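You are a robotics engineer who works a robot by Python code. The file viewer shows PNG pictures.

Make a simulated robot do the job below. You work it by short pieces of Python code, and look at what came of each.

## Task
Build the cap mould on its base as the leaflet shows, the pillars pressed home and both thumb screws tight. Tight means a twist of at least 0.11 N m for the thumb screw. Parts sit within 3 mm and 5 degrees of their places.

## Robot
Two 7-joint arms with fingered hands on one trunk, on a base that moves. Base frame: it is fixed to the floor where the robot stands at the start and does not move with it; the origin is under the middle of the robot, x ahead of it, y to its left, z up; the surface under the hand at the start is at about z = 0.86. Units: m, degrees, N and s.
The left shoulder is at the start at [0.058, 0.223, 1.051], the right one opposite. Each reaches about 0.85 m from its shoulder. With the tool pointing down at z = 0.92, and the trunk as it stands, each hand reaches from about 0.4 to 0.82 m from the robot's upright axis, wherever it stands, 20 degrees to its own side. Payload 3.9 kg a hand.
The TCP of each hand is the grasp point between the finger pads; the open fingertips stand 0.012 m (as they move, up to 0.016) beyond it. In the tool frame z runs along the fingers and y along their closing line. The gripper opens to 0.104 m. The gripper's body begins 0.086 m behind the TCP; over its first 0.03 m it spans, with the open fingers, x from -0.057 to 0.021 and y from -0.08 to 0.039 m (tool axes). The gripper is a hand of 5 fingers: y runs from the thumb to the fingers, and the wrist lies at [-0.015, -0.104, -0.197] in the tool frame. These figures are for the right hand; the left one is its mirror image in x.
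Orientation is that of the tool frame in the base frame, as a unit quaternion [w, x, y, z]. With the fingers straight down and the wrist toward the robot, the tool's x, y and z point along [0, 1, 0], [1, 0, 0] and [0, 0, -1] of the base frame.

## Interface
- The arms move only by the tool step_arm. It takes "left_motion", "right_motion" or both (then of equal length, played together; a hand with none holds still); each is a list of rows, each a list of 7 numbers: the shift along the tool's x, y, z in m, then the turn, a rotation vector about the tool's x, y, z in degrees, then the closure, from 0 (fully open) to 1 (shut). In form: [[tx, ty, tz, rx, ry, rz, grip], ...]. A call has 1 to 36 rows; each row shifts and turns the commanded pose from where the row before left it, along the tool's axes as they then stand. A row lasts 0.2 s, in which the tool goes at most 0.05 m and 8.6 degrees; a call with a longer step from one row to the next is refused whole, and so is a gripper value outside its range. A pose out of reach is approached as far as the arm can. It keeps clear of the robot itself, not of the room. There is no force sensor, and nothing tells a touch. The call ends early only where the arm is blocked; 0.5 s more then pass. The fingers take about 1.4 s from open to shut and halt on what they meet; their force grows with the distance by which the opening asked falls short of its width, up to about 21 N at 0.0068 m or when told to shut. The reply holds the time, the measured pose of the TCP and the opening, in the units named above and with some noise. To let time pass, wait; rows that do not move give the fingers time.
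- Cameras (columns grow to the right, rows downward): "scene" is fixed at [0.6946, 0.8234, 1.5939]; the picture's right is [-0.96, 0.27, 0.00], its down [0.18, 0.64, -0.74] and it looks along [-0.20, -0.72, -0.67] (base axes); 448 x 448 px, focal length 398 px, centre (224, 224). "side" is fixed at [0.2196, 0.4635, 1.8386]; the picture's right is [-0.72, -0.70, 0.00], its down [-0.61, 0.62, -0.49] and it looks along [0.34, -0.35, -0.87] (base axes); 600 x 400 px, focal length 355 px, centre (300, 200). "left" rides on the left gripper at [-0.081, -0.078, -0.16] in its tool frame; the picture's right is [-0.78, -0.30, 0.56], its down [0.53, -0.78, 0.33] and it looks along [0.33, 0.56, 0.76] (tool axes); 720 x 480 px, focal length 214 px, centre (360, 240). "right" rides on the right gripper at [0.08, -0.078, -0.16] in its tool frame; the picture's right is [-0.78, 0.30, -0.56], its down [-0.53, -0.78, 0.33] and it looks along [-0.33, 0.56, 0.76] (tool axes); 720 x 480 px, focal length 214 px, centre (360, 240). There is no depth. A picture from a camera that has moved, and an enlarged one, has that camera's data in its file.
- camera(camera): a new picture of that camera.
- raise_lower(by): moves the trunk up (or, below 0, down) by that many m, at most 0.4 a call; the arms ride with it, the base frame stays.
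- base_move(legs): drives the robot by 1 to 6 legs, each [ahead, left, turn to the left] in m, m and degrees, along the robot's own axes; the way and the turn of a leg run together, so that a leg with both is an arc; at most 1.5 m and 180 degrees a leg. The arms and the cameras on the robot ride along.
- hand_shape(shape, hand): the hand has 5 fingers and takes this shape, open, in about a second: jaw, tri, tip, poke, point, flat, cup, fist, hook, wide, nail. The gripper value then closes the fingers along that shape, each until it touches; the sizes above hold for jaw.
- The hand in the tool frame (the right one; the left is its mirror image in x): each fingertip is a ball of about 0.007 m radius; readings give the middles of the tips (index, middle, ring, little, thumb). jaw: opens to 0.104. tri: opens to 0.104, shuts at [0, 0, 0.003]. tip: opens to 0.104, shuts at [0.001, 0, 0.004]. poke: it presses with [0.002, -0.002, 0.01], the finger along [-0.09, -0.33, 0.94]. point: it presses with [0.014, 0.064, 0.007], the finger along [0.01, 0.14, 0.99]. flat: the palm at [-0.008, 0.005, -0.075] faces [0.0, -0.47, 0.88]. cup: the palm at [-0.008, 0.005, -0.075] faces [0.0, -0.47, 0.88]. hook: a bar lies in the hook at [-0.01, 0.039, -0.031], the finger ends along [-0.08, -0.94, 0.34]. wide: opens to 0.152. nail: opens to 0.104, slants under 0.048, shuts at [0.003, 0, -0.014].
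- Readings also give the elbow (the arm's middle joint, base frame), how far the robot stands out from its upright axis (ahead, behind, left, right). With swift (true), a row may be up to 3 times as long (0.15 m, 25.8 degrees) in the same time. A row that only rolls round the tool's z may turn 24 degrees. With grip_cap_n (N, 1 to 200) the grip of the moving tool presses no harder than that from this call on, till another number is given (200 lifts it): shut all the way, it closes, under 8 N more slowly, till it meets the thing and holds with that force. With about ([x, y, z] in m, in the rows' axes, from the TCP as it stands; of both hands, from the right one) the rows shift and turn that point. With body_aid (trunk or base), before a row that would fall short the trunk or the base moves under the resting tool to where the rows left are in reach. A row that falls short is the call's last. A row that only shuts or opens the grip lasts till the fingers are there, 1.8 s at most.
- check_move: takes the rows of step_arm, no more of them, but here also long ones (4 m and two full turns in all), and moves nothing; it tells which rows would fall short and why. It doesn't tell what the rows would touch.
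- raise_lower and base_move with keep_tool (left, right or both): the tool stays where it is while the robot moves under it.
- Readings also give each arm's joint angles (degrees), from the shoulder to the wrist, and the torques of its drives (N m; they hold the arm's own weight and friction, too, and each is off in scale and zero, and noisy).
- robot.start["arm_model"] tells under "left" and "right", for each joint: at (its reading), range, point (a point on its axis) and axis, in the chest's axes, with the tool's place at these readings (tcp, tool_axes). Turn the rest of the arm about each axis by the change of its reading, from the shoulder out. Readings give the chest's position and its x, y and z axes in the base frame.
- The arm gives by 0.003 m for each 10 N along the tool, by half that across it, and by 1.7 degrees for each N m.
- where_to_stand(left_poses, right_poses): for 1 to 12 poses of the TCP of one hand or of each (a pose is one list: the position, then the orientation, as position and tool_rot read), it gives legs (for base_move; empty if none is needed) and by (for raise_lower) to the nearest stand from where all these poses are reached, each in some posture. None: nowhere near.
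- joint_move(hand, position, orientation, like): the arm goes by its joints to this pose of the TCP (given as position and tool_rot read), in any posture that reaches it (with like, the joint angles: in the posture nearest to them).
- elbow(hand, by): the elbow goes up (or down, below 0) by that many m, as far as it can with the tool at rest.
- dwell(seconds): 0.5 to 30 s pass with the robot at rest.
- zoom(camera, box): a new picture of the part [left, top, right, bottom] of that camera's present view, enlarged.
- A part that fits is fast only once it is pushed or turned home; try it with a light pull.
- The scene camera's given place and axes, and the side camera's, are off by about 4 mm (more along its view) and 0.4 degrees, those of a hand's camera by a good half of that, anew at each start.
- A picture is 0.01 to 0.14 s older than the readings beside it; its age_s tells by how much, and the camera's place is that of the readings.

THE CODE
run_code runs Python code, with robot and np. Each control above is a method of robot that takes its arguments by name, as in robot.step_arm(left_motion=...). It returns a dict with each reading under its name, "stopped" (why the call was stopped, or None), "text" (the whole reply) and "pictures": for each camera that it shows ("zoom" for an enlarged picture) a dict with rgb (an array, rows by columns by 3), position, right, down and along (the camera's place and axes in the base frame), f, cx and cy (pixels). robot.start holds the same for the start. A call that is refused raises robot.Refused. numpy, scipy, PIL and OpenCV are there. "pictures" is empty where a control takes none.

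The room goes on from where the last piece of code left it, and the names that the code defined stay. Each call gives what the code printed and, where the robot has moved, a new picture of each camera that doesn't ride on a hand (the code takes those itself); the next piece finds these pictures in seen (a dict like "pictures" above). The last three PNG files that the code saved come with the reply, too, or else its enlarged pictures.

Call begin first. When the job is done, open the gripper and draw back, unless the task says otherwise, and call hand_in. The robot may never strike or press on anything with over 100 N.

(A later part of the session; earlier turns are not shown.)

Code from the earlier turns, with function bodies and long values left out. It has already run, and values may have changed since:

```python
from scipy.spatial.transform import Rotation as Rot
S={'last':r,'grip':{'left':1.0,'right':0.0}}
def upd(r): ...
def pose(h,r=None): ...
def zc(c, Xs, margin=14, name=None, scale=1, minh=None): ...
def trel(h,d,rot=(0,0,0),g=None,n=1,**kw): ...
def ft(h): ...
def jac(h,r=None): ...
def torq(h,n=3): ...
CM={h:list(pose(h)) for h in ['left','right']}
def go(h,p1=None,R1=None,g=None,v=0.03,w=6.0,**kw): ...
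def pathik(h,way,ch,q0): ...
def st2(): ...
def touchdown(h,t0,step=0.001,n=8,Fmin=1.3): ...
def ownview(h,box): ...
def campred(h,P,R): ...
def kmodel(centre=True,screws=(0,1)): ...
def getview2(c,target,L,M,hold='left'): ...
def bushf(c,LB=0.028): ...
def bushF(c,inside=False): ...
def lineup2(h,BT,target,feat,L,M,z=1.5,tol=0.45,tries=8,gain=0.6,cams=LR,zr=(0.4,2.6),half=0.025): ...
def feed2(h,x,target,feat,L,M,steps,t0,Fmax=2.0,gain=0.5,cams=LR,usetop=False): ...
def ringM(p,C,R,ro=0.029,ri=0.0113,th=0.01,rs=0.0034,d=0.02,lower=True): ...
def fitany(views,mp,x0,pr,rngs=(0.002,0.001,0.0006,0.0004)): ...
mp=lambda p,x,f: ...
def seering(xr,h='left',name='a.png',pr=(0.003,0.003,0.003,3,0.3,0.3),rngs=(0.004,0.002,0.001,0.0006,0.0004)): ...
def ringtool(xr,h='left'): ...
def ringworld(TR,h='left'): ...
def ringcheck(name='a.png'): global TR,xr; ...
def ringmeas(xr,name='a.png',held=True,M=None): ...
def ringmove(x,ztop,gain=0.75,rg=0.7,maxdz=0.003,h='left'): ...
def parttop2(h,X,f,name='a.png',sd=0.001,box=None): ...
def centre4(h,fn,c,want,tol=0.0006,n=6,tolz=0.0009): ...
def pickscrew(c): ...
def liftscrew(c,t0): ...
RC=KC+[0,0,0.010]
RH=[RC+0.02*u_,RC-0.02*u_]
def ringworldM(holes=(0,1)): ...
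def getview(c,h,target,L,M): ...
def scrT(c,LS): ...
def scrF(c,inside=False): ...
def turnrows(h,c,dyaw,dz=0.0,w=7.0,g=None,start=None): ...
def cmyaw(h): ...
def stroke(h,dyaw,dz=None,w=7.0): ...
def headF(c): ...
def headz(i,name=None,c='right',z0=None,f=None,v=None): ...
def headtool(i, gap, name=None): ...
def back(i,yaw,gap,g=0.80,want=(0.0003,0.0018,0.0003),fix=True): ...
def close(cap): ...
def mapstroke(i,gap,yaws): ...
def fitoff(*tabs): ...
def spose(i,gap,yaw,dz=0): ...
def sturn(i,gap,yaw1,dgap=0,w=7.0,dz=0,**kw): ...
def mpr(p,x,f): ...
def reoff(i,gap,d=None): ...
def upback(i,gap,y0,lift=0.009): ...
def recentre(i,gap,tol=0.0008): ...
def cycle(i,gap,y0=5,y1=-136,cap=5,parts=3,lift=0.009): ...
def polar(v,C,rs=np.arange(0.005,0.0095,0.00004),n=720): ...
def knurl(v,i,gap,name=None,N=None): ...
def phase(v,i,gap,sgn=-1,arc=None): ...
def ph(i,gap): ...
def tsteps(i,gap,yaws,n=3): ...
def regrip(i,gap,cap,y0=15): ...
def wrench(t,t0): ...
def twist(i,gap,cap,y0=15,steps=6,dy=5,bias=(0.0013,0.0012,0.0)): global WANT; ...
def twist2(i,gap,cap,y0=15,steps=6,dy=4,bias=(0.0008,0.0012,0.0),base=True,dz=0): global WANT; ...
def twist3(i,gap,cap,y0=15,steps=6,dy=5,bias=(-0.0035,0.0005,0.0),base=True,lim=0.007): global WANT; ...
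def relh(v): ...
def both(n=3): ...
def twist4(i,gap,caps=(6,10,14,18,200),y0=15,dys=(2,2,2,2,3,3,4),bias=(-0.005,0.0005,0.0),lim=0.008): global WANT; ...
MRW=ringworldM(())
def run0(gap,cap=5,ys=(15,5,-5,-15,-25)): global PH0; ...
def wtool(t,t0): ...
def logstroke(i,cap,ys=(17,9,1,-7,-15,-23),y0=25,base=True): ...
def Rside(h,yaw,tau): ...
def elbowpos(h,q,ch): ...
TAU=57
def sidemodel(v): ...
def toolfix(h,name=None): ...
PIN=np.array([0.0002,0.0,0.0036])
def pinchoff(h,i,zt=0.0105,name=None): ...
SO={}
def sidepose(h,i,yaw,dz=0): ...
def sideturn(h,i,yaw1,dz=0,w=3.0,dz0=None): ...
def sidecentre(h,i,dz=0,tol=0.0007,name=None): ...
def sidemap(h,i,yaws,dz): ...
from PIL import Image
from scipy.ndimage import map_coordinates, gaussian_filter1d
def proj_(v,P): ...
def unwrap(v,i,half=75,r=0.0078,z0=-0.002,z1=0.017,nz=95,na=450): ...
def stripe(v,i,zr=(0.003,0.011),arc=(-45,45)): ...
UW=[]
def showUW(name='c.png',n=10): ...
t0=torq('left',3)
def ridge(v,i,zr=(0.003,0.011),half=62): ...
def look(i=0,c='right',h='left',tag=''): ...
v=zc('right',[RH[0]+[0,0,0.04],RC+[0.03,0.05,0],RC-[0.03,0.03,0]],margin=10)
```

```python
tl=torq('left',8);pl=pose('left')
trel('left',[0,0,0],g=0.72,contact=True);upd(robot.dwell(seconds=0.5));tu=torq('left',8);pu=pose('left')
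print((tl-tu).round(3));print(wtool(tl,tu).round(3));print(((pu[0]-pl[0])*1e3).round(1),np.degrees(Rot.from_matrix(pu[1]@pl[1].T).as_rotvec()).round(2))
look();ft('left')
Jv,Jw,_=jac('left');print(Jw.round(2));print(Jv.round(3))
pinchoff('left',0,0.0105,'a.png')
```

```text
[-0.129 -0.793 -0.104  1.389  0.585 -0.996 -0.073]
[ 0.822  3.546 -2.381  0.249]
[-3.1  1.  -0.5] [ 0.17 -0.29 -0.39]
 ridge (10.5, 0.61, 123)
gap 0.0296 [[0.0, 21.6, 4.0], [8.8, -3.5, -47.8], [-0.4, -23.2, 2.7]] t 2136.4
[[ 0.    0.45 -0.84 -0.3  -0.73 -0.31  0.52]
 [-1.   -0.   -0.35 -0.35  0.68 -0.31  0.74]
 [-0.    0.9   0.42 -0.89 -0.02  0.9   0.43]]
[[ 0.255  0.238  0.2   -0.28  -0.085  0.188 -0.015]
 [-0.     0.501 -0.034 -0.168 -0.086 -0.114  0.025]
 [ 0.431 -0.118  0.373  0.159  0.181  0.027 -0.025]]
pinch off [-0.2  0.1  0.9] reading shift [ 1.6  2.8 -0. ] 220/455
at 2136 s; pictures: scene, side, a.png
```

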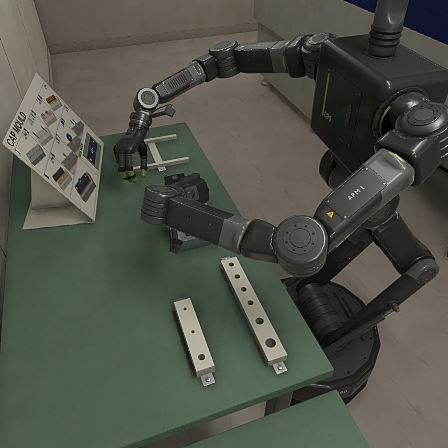

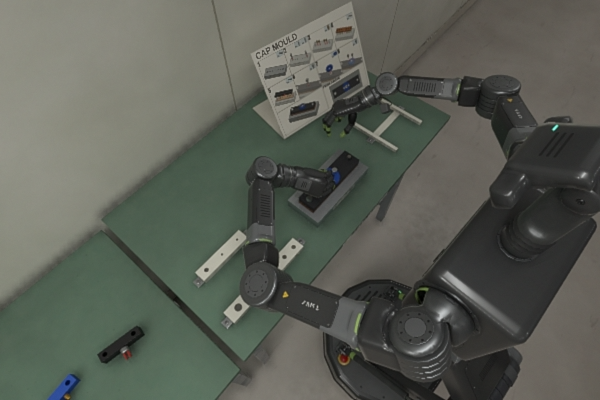

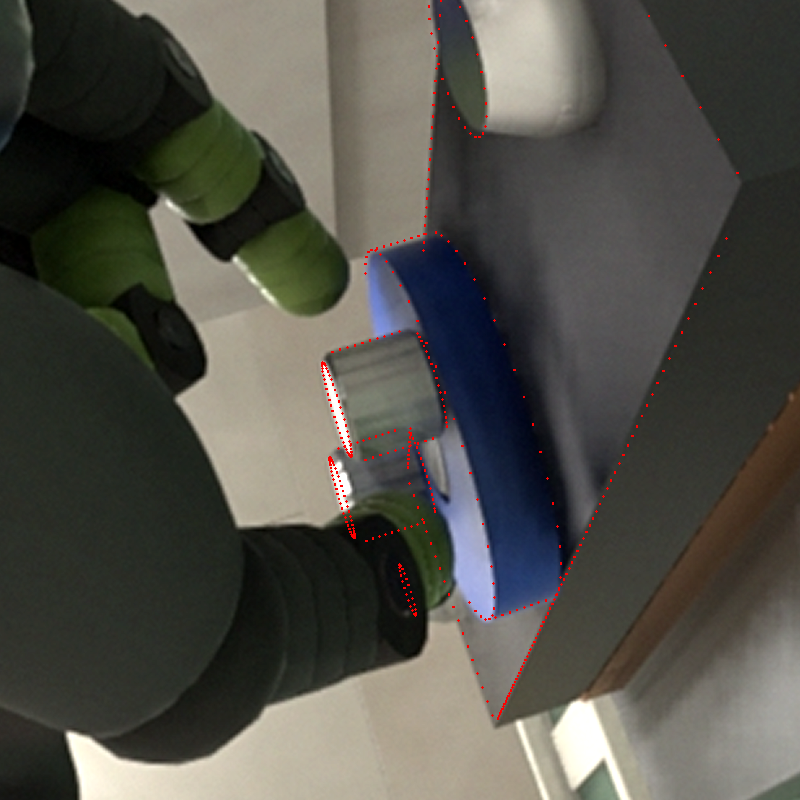

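```python
r=sideturn('left',0,-131,dz=0.0);print(r.get('stopped'))
sidecentre('left',0,0.0);st2()
UW.clear();look();t0=torq('left',3)
print(close(6));ft('left');print(close(200));ft('left');look();print(wtool(torq('left',2),t0).round(3))
for y in (-137,-143,-149,-155,-161,-167,-173):
    sideturn('left',0,y);t1=torq('left',2);print(y,wtool(t1,t0).round(3));ft('left');look()
    if S['last']['left_finger_gap']<0.006:break
showUW()
v=zc('right',[RH[0]+[0,0,0.04],RC+[0.03,0.05,0],RC-[0.03,0.03,0]],margin=10)
Image.fromarray(v['rgb']).save('b.png')
```

```text
None
pinch off [-0.2  0.1  1.8] reading shift [-1.3  4.3  0.1] 206/452
pinch off [-0.2 -0.5 -0.5] reading shift [ 0.   3.3 -1.5] 189/451
pinch off [ 0.4 -3.3 -0.8] reading shift [ 0.6  0.6 -1.9] 181/451
pinch off [-0.3  3.4  0.4] reading shift [-1.6  5.5 -0.2] 179/453
pinch off [0.4 1.6 0.1] reading shift [-1.5  4.3 -0.3] 176/453
left [ 0.5676 -0.0069  0.9487] lag [1.1 1.1 0.2] [ 0.   0.1 -0.2] gap 0.0298 q [63, 37, -79, 105, 99, -30, -104]
right [ 0.6803 -0.1814  0.9148] lag [ 0.1 -0.2  0.4] [-0.  -0.   0.1] gap 0.0306 q [71, 53, -82, 77, 123, -39, -40]
chest [0.0946, 0.0386, 1.2055] t 2142.5
 ridge (10.3, 0.52, 119)
0.0089
gap 0.0089 [[-1.1, 9.0, 5.9], [9.1, -2.5, -54.6], [-0.3, -15.0, 2.8]] t 2146.1
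0.0075
gap 0.0075 [[-1.1, 9.0, 5.9], [8.9, -3.2, -58.7], [-0.7, -14.3, 2.1]] t 2147.5
 ridge (11.7, 0.6, 53)
[-1.058 -2.443 -0.255  0.029]
-137 [-0.783  2.347 -0.662  0.037]
gap 0.0075 [[-1.1, 9.0, 5.9], [8.9, -3.2, -58.7], [-1.0, -14.4, 1.8]] t 2150.4
 ridge (11.2, 0.41, 58)
-143 [-0.221  2.247 -1.878  0.12 ]
gap 0.0075 [[-1.1, 9.0, 5.9], [8.9, -3.2, -58.7], [-1.7, -12.6, 1.8]] t 2152.5
 ridge (12.4, 0.33, 63)
-149 [-0.097  3.844 -3.268  0.166]
gap 0.0065 [[-1.1, 9.0, 5.9], [8.9, -3.2, -58.7], [-1.7, -12.6, 1.8]] t 2154.6
 ridge (13.6, 0.46, 68)
-155 [-1.952  2.043 -6.258  0.224]
gap 0.0065 [[-1.7, 8.2, 5.0], [8.9, -3.2, -58.7], [-0.8, -12.8, 1.5]] t 2156.7
 ridge (12.3, 0.65, 65)
-161 [ 0.02   3.134 -7.7    0.258]
gap 0.0065 [[-1.7, 8.2, 5.0], [8.9, -3.2, -58.7], [-1.3, -13.0, 1.5]] t 2158.9
 ridge (11.8, 0.66, 63)
-167 [ -2.065   1.369 -12.712   0.218]
gap 0.0065 [[-0.6, 7.0, 3.7], [8.9, -3.2, -58.7], [2.6, -13.6, 1.7]] t 2161.0
 ridge (10.2, 0.81, 39)
-173 [ -2.066   4.455 -12.357   0.109]
gap 0.0058 [[-0.6, 7.0, 3.7], [8.9, -3.2, -58.7], [0.5, -12.2, 2.5]] t 2163.1
 ridge (10.2, 0.68, 37)
at 2163 s; pictures: scene, side, c.png, b.png
```

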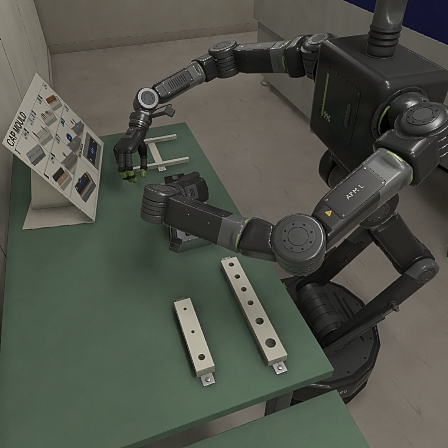

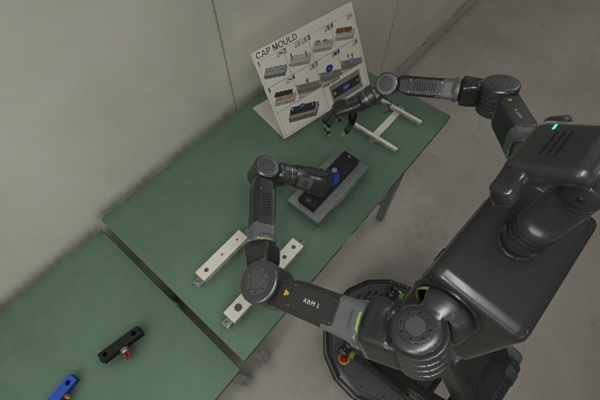

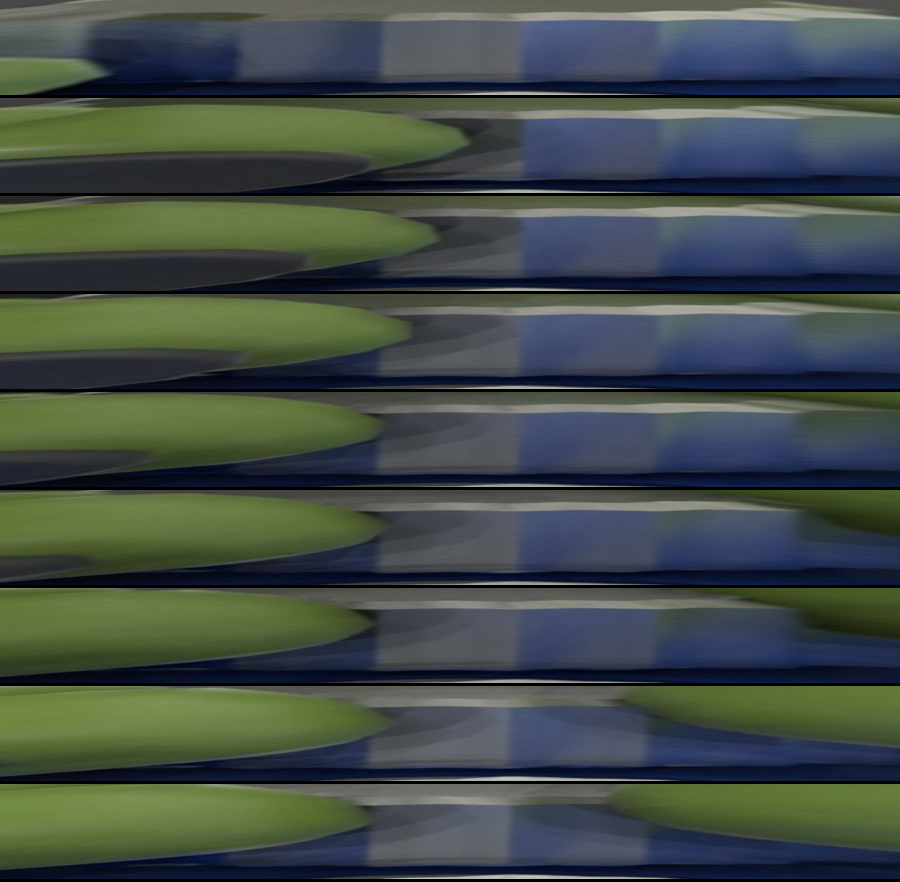

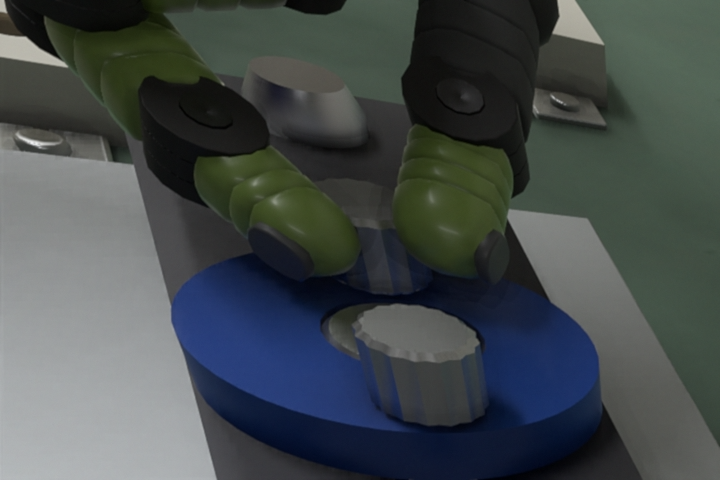

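```python
trel('left',[0,0,0],g=0.72,contact=True);upd(robot.dwell(seconds=0.5));st2()
for k in range(3):
    look();print(S['v']['shift']*1e3,S['v']['q'])
v=zc('right',[RH[0]+[0,0,0.04],RC+[0.03,0.05,0],RC-[0.03,0.03,0]],margin=10)
Image.fromarray(v['rgb']).save('b.png')
for k in range(3):pinchoff('left',0,0.0105,'a.png')
```

```text
left [ 0.568  -0.0067  0.9493] lag [1.4 0.5 0.8] [-0.2  0.4 -0.2] gap 0.0313 q [65, 20, -69, 68, 127, -83, -154]
right [ 0.6792 -0.1804  0.9154] lag [-1.   0.8  1. ] [-0.  -0.   0.1] gap 0.0306 q [71, 53, -82, 77, 123, -39, -40]
chest [0.0959, 0.0391, 1.206] t 2165.2
 ridge (8.4, 0.6, 123)
[-0.3001  0.755  -1.5322] 302/499 70/72
 ridge (8.4, 0.62, 123)
[-0.3023  0.746  -1.5358] 303/499 70/72
 ridge (8.4, 0.6, 123)
[-0.3027  0.7573 -1.5356] 303/499 70/72
pinch off [ 0.4 -1.6  1.2] reading shift [0.1 1.9 0.2] 245/452
pinch off [ 0.4 -1.6  1.2] reading shift [0.1 2.  0.2] 242/452
pinch off [ 0.4 -1.6  1.2] reading shift [0.1 1.9 0.1] 239/452
at 2165 s; pictures: scene, side, b.png, a.png
```

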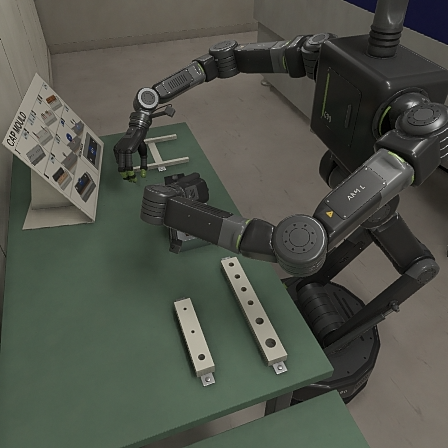

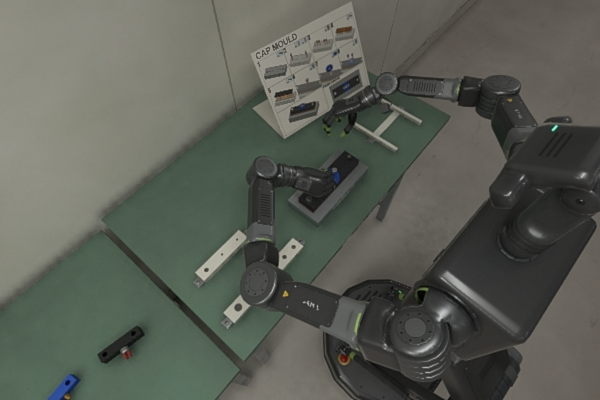

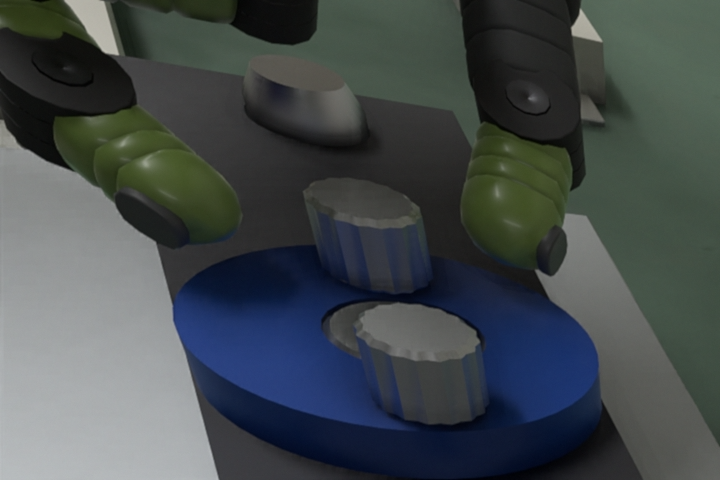

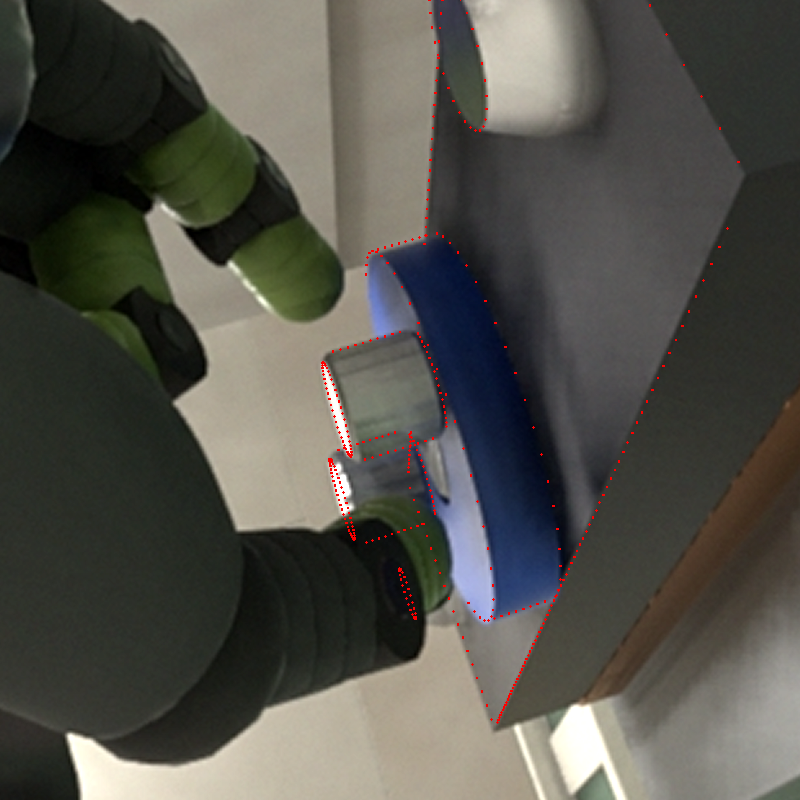

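```python
sidecentre('left',0,0.0)
tab=sidemap('left',0,[-173,-160,-149,-137,-125],0.0)
print((tab[:,1:]*1e3).round(1));print([[round(np.polyval(c,y)*1e3,1) for c in SO['left']] for y in tab[:,0]])
pinchoff('left',0,0.0105,'a.png');st2()
```

```text
pinch off [ 0.4 -1.6  1.2] reading shift [0.1 1.9 0.1] 234/452
pinch off [ 0.1 -0.  -0.1] reading shift [ 0.7  2.5 -0.5] 241/453
pinch off [ 0.1 -0.  -0.1] reading shift [ 0.7  2.5 -0.5] 242/453
    -173 [65.0, 20.0, -69.0, 68.0, 127.0, -83.0, -154.0] [0.4192, 0.3603, 1.0735]
pinch off [ 0.  -0.6  0.1] reading shift [-0.5  2.4 -1.2] 258/463
    -160 [62.0, 27.0, -69.0, 82.0, 124.0, -67.0, -144.0] [0.3979, 0.3944, 1.0636]
pinch off [-0.  -0.8 -0.1] reading shift [ 0.5  1.9 -0.7] 239/486
    -149 [61.0, 32.0, -71.0, 92.0, 119.0, -53.0, -133.0] [0.3849, 0.4156, 1.0649]
pinch off [-0.2 -0.1  0.9] reading shift [-0.3  2.1 -0.2] 209/458
    -137 [62.0, 36.0, -76.0, 101.0, 109.0, -37.0, -117.0] [0.3773, 0.4398, 1.0715]
pinch off [-0.3 -0.3  0.5] reading shift [-1.5  3.8 -0.4] 223/446
    -125 [66.0, 38.0, -85.0, 109.0, 83.0, -24.0, -85.0] [0.3794, 0.4466, 1.0918]
[[-1.4 -2.8 -0.5]
 [-1.  -2.7 -0.7]
 [-0.6 -2.8 -0.6]
 [ 0.  -3.9 -1.6]
 [ 0.6 -4.1 -1.2]]
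[[np.float64(-1.4), np.float64(-2.8), np.float64(-0.5)], [np.float64(-1.0), np.float64(-3.2), np.float64(-0.6)], [np.float64(-0.6), np.float64(-3.6), np.float64(-0.6)], [np.float64(-0.2), np.float64(-4.0), np.float64(-0.7)], [np.float64(0.2), np.float64(-4.4), np.float64(-0.7)]]
pinch off [-0.3 -0.2  0.5] reading shift [-1.5  3.8 -0.4] 221/446
left [ 0.5667 -0.0085  0.9492] lag [1.  0.3 1.6] [ 0.1  0.4 -0.3] gap 0.0313 q [66, 38, -85, 109, 83, -24, -85]
right [ 0.6795 -0.1804  0.9141] lag [-0.7  0.8 -0.3] [-0.  -0.   0.1] gap 0.0306 q [71, 53, -82, 77, 123, -39, -40]
chest [0.0959, 0.0382, 1.2059] t 2171.8
at 2172 s; pictures: scene, side, a.png
```

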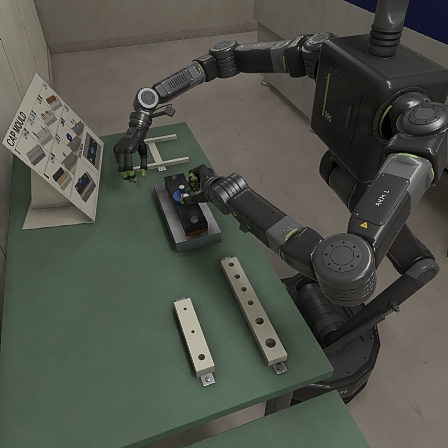

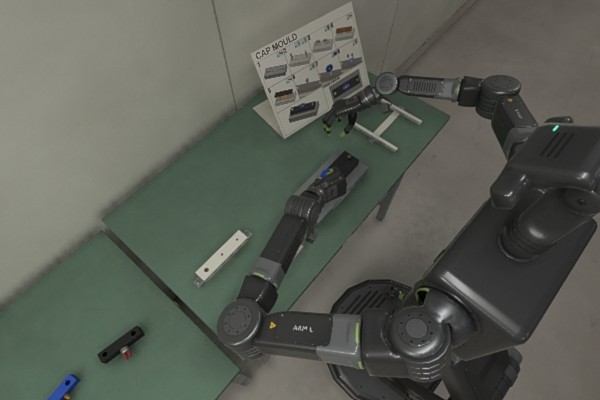

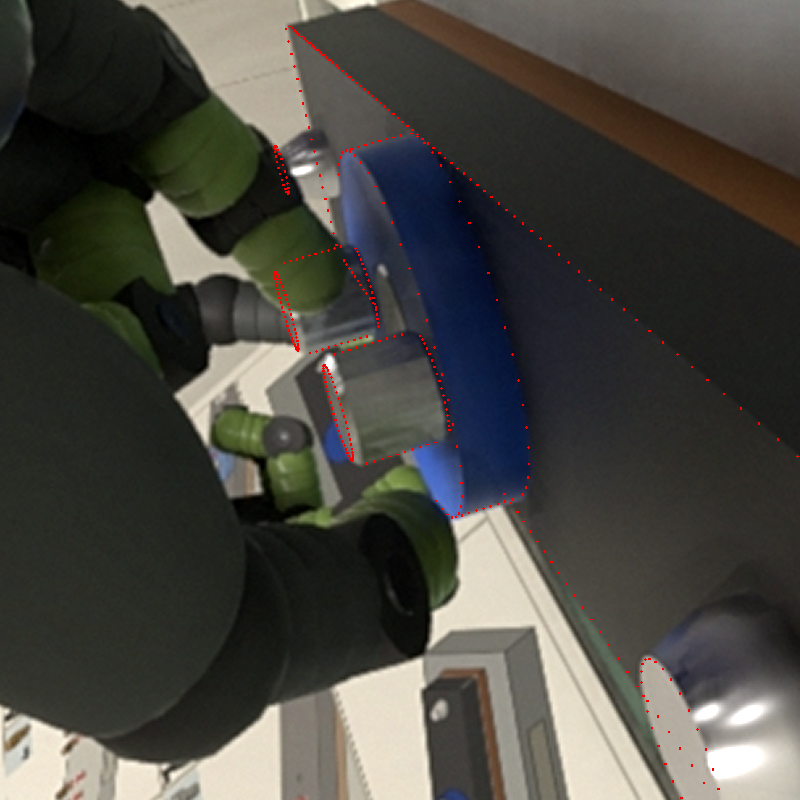

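```python
PIN0=PIN.copy();print(PIN0)
def setback(h,b):
    global PIN
    R=Rside(h,-150 if h=='left' else 150,TAU);f=R[:,2].copy();f[2]=0;f/=np.linalg.norm(f);P=PIN0.copy()
    if h=='right':P[0]*=-1
    PIN=P+R.T@f*b
setback('left',0.0008)
go('left',*sidepose('left',0,-125,-0.0003),v=0.002,contact=True);upd(robot.dwell(seconds=0.5));pinchoff('left',0,0.0105)
UW.clear();look();t0=torq('left',3)
print(close(6));ft('left');print(close(200));ft('left');look();print(wtool(torq('left',2),t0).round(3))
for y in (-133,-141,-149,-155,-161,-167,-173):
    sideturn('left',0,y);t1=torq('left',2);W=wtool(t1,t0);print(y,W.round(3));ft('left');look()
    if S['last']['left_finger_gap']<0.0068 or np.linalg.norm(W[:3])>12:break
showUW()
v=zc('right',[RH[0]+[0,0,0.04],RC+[0.03,0.05,0],RC-[0.03,0.03,0]],margin=10)
Image.fromarray(v['rgb']).save('b.png')
tl=torq('left',6)
trel('left',[0,0,0],g=0.72,contact=True);upd(robot.dwell(seconds=0.5));tu=torq('left',6)
print((tl-tu).round(3));print(wtool(tl,tu).round(3));look()
```

```text
[0.0002 0.     0.0036]
pinch off [ 0.1 -0.7 -0. ] reading shift [-1.7  3.9 -0.8] 208/446
 ridge (8.5, 0.45, 118)
0.0121
gap 0.0121 [[-0.7, 10.2, 4.5], [8.2, -3.2, -56.9], [0.3, -15.4, 3.5]] t 2176.8
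0.0096
gap 0.0096 [[-2.2, 9.3, 3.8], [9.3, -2.9, -57.2], [-0.8, -14.9, 2.6]] t 2178.2
 ridge (11.4, 0.35, 52)
[-1.986  1.124 -0.776  0.033]
-133 [-1.795  1.199 -2.728  0.094]
gap 0.0093 [[-1.5, 10.4, 4.6], [9.3, -2.9, -57.2], [-1.2, -14.1, 3.2]] t 2181.4
 ridge (8.3, 0.48, 59)
-141 [-1.906  3.338 -5.843  0.141]
gap 0.0092 [[-0.9, 10.6, 4.6], [9.1, -3.0, -58.9], [-1.5, -12.9, 1.6]] t 2183.5
 ridge (10.7, 0.32, 66)
-149 [-0.948  4.623 -6.542  0.244]
gap 0.0092 [[-1.1, 10.7, 4.7], [9.1, -3.0, -58.9], [-2.2, -13.2, 3.1]] t 2186.0
 ridge (10.6, 0.51, 73)
-155 [ 0.682  4.253 -8.029  0.348]
gap 0.0099 [[-1.2, 8.6, 3.9], [9.1, -3.0, -58.9], [1.1, -13.4, 1.1]] t 2188.2
 ridge (6.4, 0.68, 67)
-161 [ -2.274   3.425 -11.677   0.294]
gap 0.0091 [[-1.7, 9.3, 4.5], [9.1, -3.0, -58.9], [1.1, -13.4, 1.1]] t 2190.3
 ridge (5.6, 0.71, 67)
[-0.412  2.17  -0.732  0.19  -0.105 -1.4    0.135]
[-3.601  1.121 -6.732  0.159]
 ridge (5.0, 0.57, 123)
at 2198 s; pictures: scene, side, c.png, b.png
```

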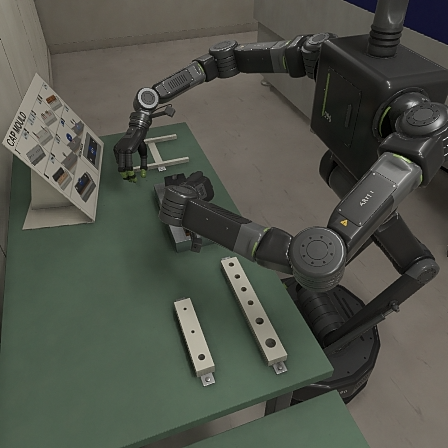

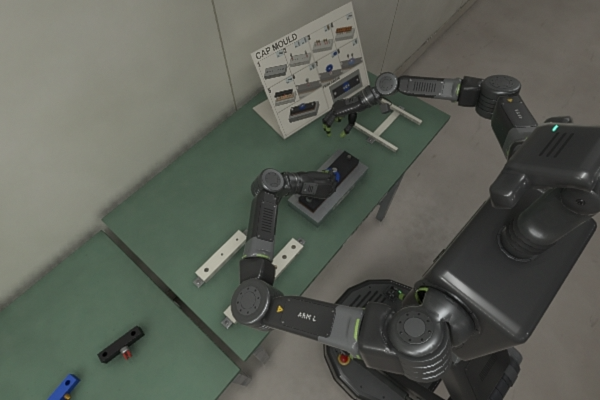

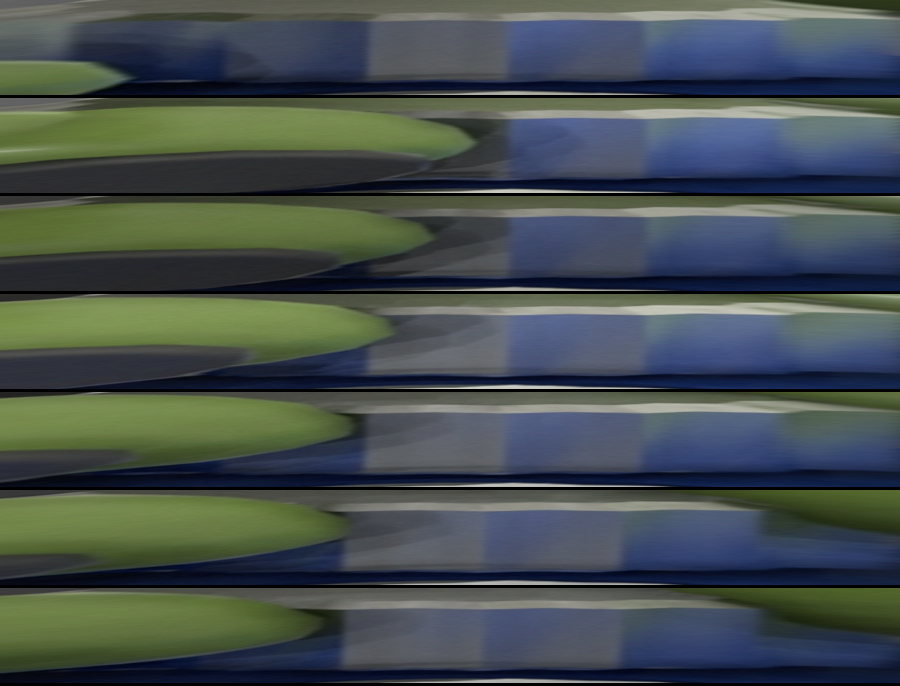

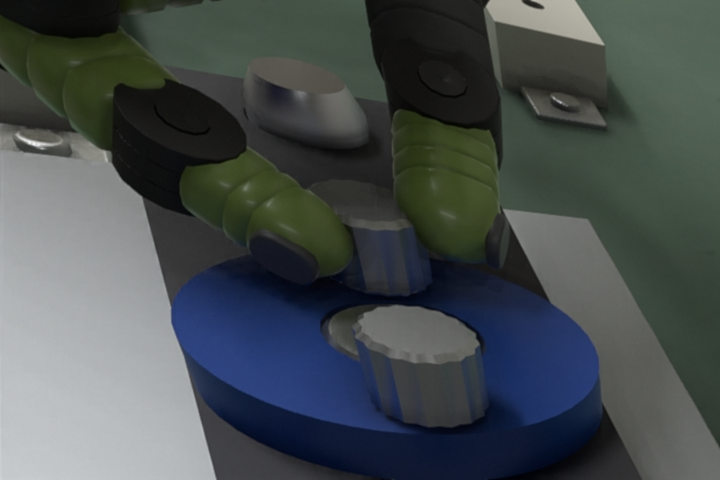

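```python
sideturn('left',0,-125);t0b=torq('left',3)
for y in (-133,-141,-149,-155,-161,-167,-173):
    sideturn('left',0,y);t1=torq('left',2);print(y,wtool(t1,t0b).round(3),wtool(t1,t0).round(3))
look();st2()
```

```text
-133 [-0.292 -0.306 -3.086  0.025] [-0.262 -0.372 -2.722  0.036]
-141 [ 0.084  0.708 -4.298  0.063] [ 0.107  0.585 -4.107  0.078]
-149 [ 0.541  1.419 -5.054  0.072] [ 0.559  1.261 -4.966  0.088]
-155 [ 0.817  1.798 -5.293  0.069] [ 0.832  1.625 -5.251  0.085]
-161 [ 1.179  2.353 -5.326  0.061] [ 1.189  2.168 -5.32   0.077]
-167 [ 1.546  2.593 -5.419  0.051] [ 1.55   2.398 -5.441  0.068]
-173 [ 1.807  3.249 -5.041  0.021] [ 1.806  3.045 -5.088  0.038]
 ridge (5.1, 0.69, 123)
left [ 0.5658 -0.0052  0.9503] lag [-0.3 -0.   2.5] [-0.1  0.4 -0. ] gap 0.0288 q [67, 21, -72, 69, 130, -81, -155]
right [ 0.6796 -0.1812  0.9158] lag [-0.6  0.   1.4] [-0.  -0.   0.1] gap 0.0306 q [71, 53, -82, 77, 123, -39, -40]
chest [0.0963, 0.0384, 1.2047] t 2217.7
at 2218 s; pictures: scene, side, 4712_zoom.png, 4713_zoom.png
```

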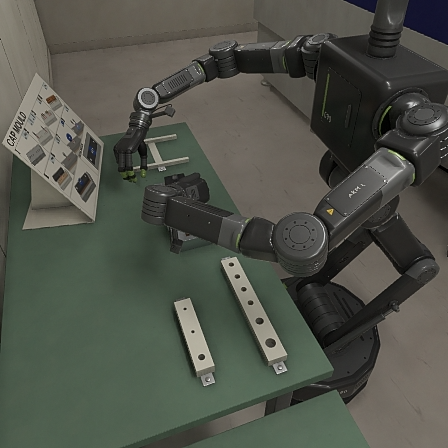

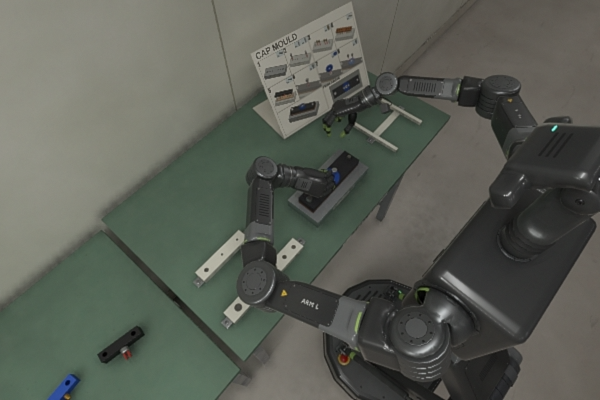

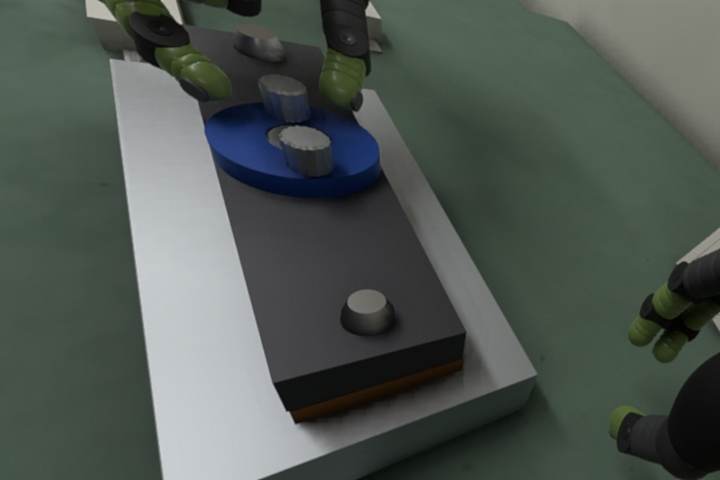

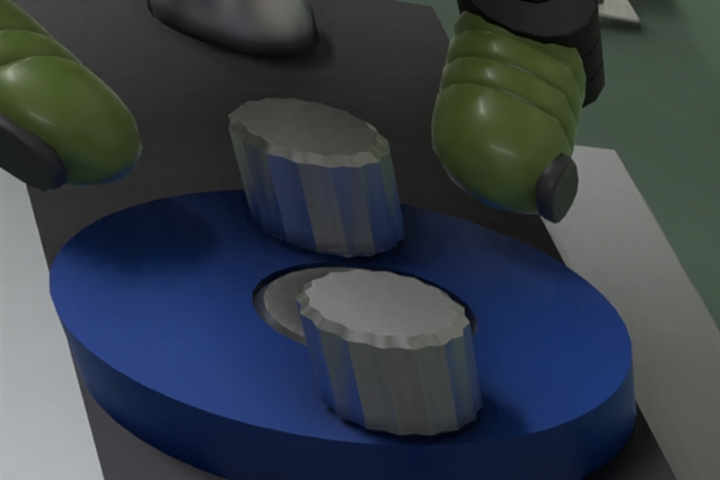

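```python
r=sideturn('left',0,-165)
go('left',*sidepose('left',0,-165,0.016),v=0.004,contact=True)
go('left',*sidepose('left',1,-165,0.016),v=0.008,g=0.75,contact=True);upd(robot.dwell(seconds=0.5));st2()
pinchoff('left',1,0.0105+0.016,'a.png')
v=zc('right',[RH[0]+[0,0,0.06],RC+[0.03,0.05,0],RC-[0.03,0.04,0]],margin=10)
Image.fromarray(v['rgb']).save('b.png');UW.clear();look(1);look(0)
```

```text
left [ 0.5697 -0.0453  0.9661] lag [1.1 0.2 2.4] [-0.3  0.1 -0.2] gap 0.0223 q [68, 20, -74, 75, 129, -70, -146]
right [ 0.6796 -0.1811  0.9159] lag [-0.6  0.1  1.5] [-0.  -0.   0.1] gap 0.0306 q [71, 53, -83, 77, 123, -39, -39]
chest [0.0966, 0.038, 1.2046] t 2223.8
pinch off [ 0.5 -0.8  1.6] reading shift [ 0.7  2.2 -0.2] 274/430
 ridge (9.5, 0.58, 123)
 ridge (5.4, 0.58, 123)
at 2224 s; pictures: scene, side, a.png, b.png
```

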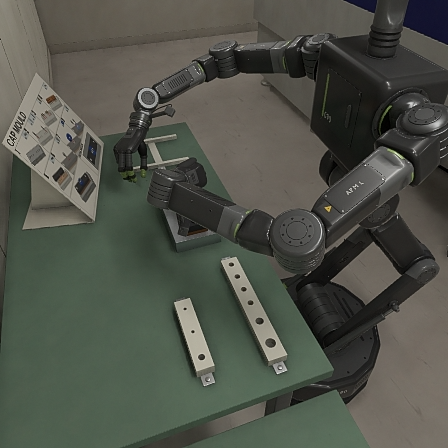

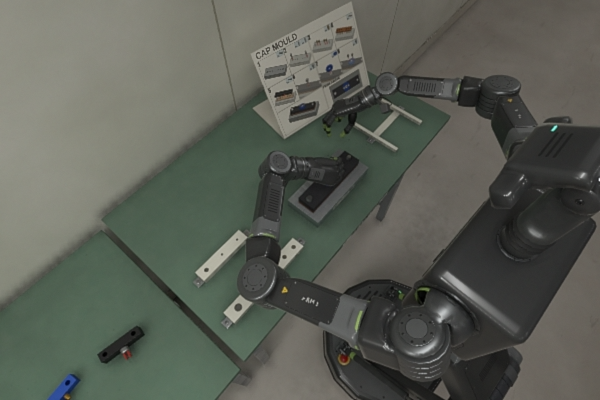

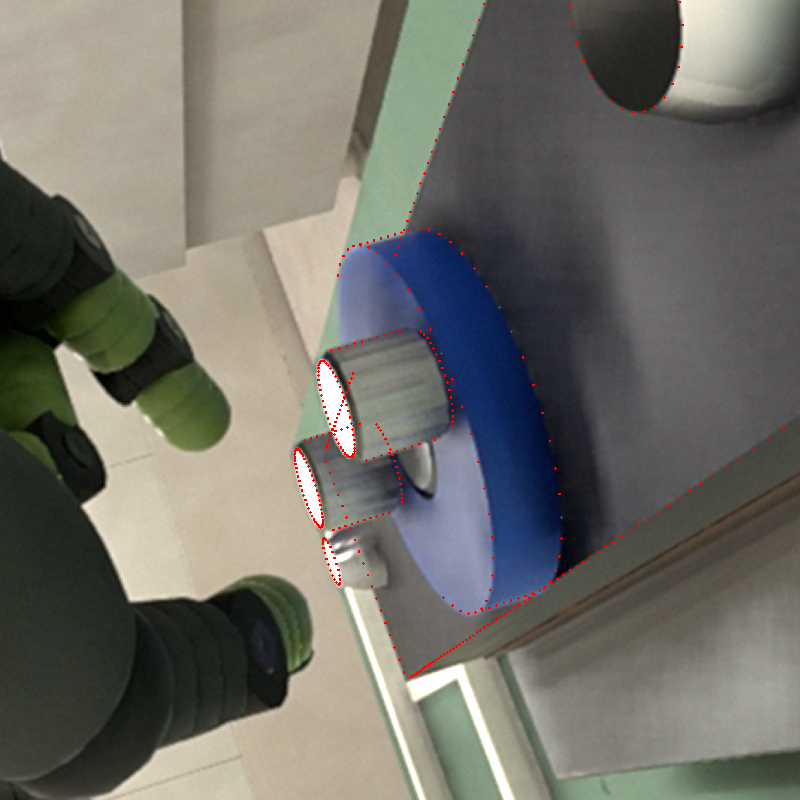

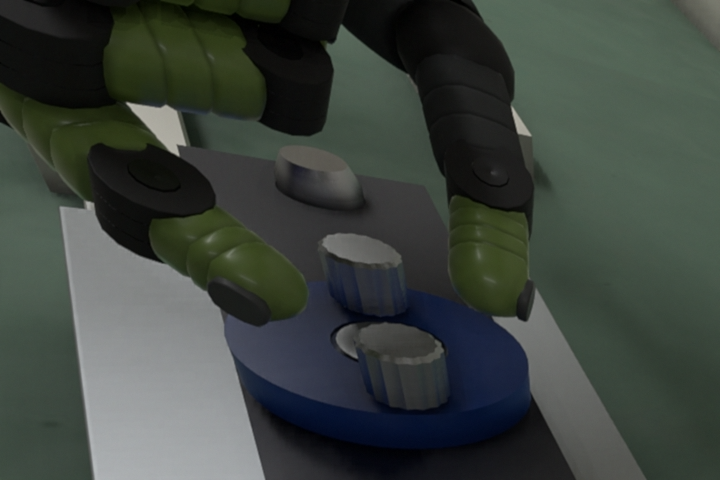

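```python
def siderows(h,i,y0,y1,dz,step=10):
    p,R=CM[h];rows=[]
    for y in np.linspace(y0,y1,int(round(abs(y1-y0)/step))+1)[1:]:
        p1,R1=sidepose(h,i,y,dz);rows.append([float(a) for a in [*(R.T@(p1-p)),*np.degrees(Rot.from_matrix(R.T@R1).as_rotvec()),S['grip'][h]]]);p,R=p1,R1
    return rows
r=robot.check_move(left_motion=siderows('left',1,-165,-45,0.02));print(r['text'][:1500])
print([ (j['range']) for j in robot.start['arm_model']['left']['joints']] if 'joints' in robot.start['arm_model']['left'] else robot.start['arm_model']['left'])
```

```text
every row is in reach
left fingertips at the last pose, as now bent (base frame): [[0.588, -0.068, 0.968], [0.545, -0.078, 1.004], [0.544, -0.074, 1.021], [0.544, -0.073, 1.034], [0.559, -0.039, 0.969]]
{'at': [127.42, 73.17, -56.04, 94.08, 88.95, -115.29, 19.86], 'range': [[-66.0, 170.0], [-23.0, 147.0], [-147.0, 147.0], [2.0, 144.0], [-164.0, 164.0], [-115.0, 115.0], [-172.0, 172.0]], 'point': [[0.0384, 0.1514, 0.0008], [0.0384, 0.2209, 0.0009], [0.0609, 0.3149, 0.0184], [0.1193, 0.5295, 0.0778], [0.1507, 0.5184, 0.1708], [0.2069, 0.4548, 0.3581], [0.2469, 0.4549, 0.3204]], 'axis': [[0.0003, -1.0, -0.002], [-0.6087, -0.0018, 0.7934], [-0.2294, -0.9569, -0.1781], [0.9291, -0.1607, -0.333], [-0.273, 0.3093, -0.9109], [-0.2323, -0.9401, -0.2496], [-0.7275, -0.0024, 0.6861]], 'slides': [False, False, False, False, False, False, False], 'tcp': [0.343, 0.4403, 0.1812], 'tool_axes': [[-0.0009, 1.0, 0.0026], [0.9858, 0.0005, 0.1681], [0.1681, 0.0027, -0.9858]]}
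at 2224 s; pictures: scene, side
```

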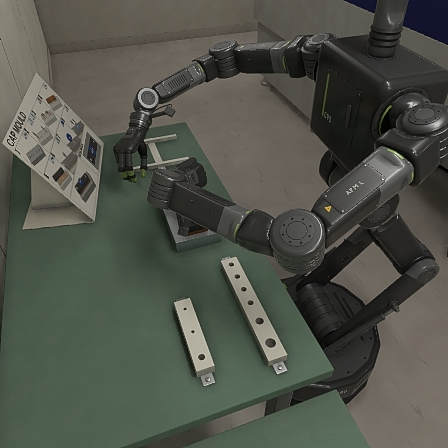

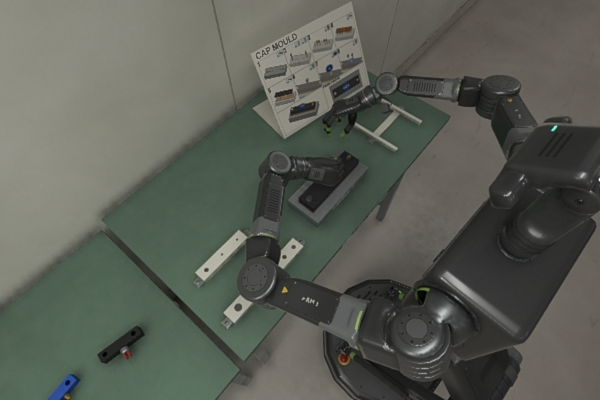

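```python
q0=np.array(S['last']['left_joint angles']);print([k for k in S['last'] if 'chest' in k])
for y in range(-165,-40,10):
    p,R=sidepose('left',1,y,0.0)
    print(y,'wrist',(p+R@np.array([0.015,-0.104,-0.197])).round(3),'cam',(p+R@np.array([-0.081,-0.078,-0.16])).round(3))
```

```text
['chest position', 'chest axes']
-165 wrist [0.628 0.133 1.068] cam [0.598 0.147 0.967]
-155 wrist [0.596 0.14  1.068] cam [0.564 0.149 0.967]
-145 wrist [0.563 0.142 1.068] cam [0.53  0.144 0.967]
-135 wrist [0.53  0.137 1.068] cam [0.497 0.134 0.967]
-125 wrist [0.499 0.127 1.067] cam [0.466 0.118 0.967]
-115 wrist [0.469 0.111 1.067] cam [0.439 0.097 0.967]
-105 wrist [0.443 0.091 1.067] cam [0.416 0.071 0.967]
-95 wrist [0.421 0.066 1.067] cam [0.397 0.042 0.967]
-85 wrist [0.403 0.038 1.067] cam [0.384 0.01  0.967]
-75 wrist [0.39  0.007 1.067] cam [ 0.377 -0.024  0.967]
-65 wrist [ 0.383 -0.026  1.067] cam [ 0.375 -0.059  0.967]
-55 wrist [ 0.382 -0.06   1.067] cam [ 0.379 -0.093  0.967]
-45 wrist [ 0.386 -0.093  1.067] cam [ 0.39  -0.127  0.967]
at 2224 s; pictures: none, as the robot has not moved
```

```python
ch=(np.array(S['last']['chest position']),np.array(S['last']['chest axes']).T)
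print(ch)
way=[sidepose('left',1,y,0.02) for y in range(-165,-40,5)]
out=pathik('left',way,ch,q0)
for y,o in list(zip(range(-165,-40,5),out))[::2]:print(y,o,elbowpos('left',o[0],ch))
```

```text
(array([0.0966, 0.038 , 1.2046]), array([[ 0.9997, -0.0039,  0.0223],
       [ 0.0039,  1.    , -0.0012],
       [-0.0223,  0.0013,  0.9998]]))
-165 (array([  66.,   20.,  -70.,   75.,  125.,  -71., -145.]), np.float64(0.0), np.float64(27.4)) (array([0.421, 0.355, 1.078]), array([0.63 , 0.136, 1.087]))
-155 (array([  62.,   23.,  -67.,   85.,  118.,  -61., -134.]), np.float64(0.0), np.float64(38.3)) (array([0.407, 0.372, 1.062]), array([0.596, 0.137, 1.089]))
-145 (array([  60.,   27.,  -68.,   94.,  109.,  -49., -121.]), np.float64(0.0), np.float64(49.8)) (array([0.394, 0.393, 1.056]), array([0.562, 0.143, 1.087]))
-135 (array([  61.,   30.,  -72.,  101.,   97.,  -38., -104.]), np.float64(0.0), np.float64(42.7)) (array([0.39 , 0.408, 1.063]), array([0.533, 0.142, 1.087]))
-125 (array([ 62.,  31., -76., 108.,  73., -31., -77.]), np.float64(0.0), np.float64(36.5)) (array([0.39 , 0.413, 1.068]), array([0.498, 0.13 , 1.088]))
-115 (array([ 56.,  28., -72., 112.,  48., -38., -53.]), np.float64(0.0), np.float64(31.6)) (array([0.381, 0.398, 1.039]), array([0.47 , 0.112, 1.084]))
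-105 (array([ 50.,  24., -68., 116.,  30., -48., -39.]), np.float64(0.0), np.float64(28.5)) (array([0.369, 0.377, 1.009]), array([0.441, 0.093, 1.086]))
-95 (array([ 47.,  19., -67., 117.,  16., -58., -30.]), np.float64(0.0), np.float64(27.1)) (array([0.366, 0.35 , 0.991]), array([0.422, 0.069, 1.088]))
-85 (array([ 45.,  13., -68., 116.,   4., -68., -21.]), np.float64(0.0), np.float64(27.7)) (array([0.363, 0.316, 0.977]), array([0.403, 0.037, 1.087]))
-75 (array([ 45.,   8., -70., 114.,  -5., -78., -14.]), np.float64(0.0), np.float64(30.1)) (array([0.365, 0.288, 0.974]), array([0.391, 0.008, 1.088]))
-65 (array([ 46.,   2., -72., 110., -12., -87.,  -8.]), np.float64(0.0), np.float64(25.4)) (array([0.37 , 0.253, 0.977]), array([ 0.382, -0.027,  1.092]))
-55 (array([ 46.,  -3., -73., 104., -18., -94.,  -3.]), np.float64(0.0), np.float64(19.5)) (array([0.368, 0.225, 0.978]), array([ 0.383, -0.058,  1.087]))
-45 (array([  44.,  -10.,  -71.,   97.,  -24., -100.,   -1.]), np.float64(0.0), np.float64(13.3)) (array([0.356, 0.185, 0.975]), array([ 0.385, -0.094,  1.089]))
at 2224 s; pictures: none, as the robot has not moved
```

```python
go('left',*sidepose('left',1,-165,0.022),v=0.004,contact=True)
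for y in (-140,-120,-105,-90,-75,-58):
    r=sideturn('left',1,y,dz=0.022);L=S['last'];print(y,r.get('stopped'),np.round(L['left_joint angles']).tolist(),L['left_elbow'],((pose('left')[0]-CM['left'][0])*1e3).round(1))
    if r.get('stopped'):break
    if L['left_elbow'][2]<1.03:
        upd(robot.elbow(hand='left',by=0.04));print('  elbow',S['last']['left_elbow'])
st2()
pinchoff('left',1,0.0105+0.022,'a.png')
v=zc('right',[RH[0]+[0,0,0.06],RC+[0.03,0.05,0],RC-[0.03,0.04,0]],margin=10)
Image.fromarray(v['rgb']).save('b.png')
```

```text
-140 None [69.0, 30.0, -81.0, 98.0, 113.0, -36.0, -117.0] [0.4039, 0.4095, 1.0972] [ 0.3 -0.1  2.7]
-120 None [73.0, 31.0, -90.0, 110.0, 57.0, -24.0, -51.0] [0.4102, 0.4158, 1.1153] [0.8 1.2 3. ]
-105 None [59.0, 26.0, -77.0, 115.0, 29.0, -44.0, -30.0] [0.3911, 0.3894, 1.0505] [ 0.5 -1.4  3.1]
-90 None [53.0, 18.0, -74.0, 117.0, 11.0, -62.0, -18.0] [0.3842, 0.3448, 1.0134] [ 0.7 -0.7  3.5]
  elbow [0.4053, 0.3577, 1.0492]
-75 None [58.0, 10.0, -81.0, 114.0, 1.0, -78.0, -1.0] [0.41, 0.3048, 1.0309] [ 1.2 -1.8  4.1]
-58 None [57.0, 0.0, -81.0, 106.0, -6.0, -95.0, 6.0] [0.4068, 0.2445, 1.0231] [ 0.6 -1.3  2.8]
  elbow [0.4225, 0.2527, 1.0561]
left [ 0.5708 -0.0559  0.9717] lag [ 0.8 -1.1  2.3] [-0.1  0.2 -0.2] gap 0.0223 q [64, 1, -88, 106, 0, -95, 15]
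right [ 0.6797 -0.1811  0.9158] lag [-0.5  0.1  1.4] [-0.  -0.   0.1] gap 0.0306 q [71, 53, -83, 77, 123, -39, -39]
chest [0.0956, 0.0368, 1.2062] t 2236.8
pinch off [ 0.2 -5.9  1.1] reading shift [-3.1  1.7 -0.2] 259/379
at 2237 s; pictures: scene, side, a.png, b.png
```

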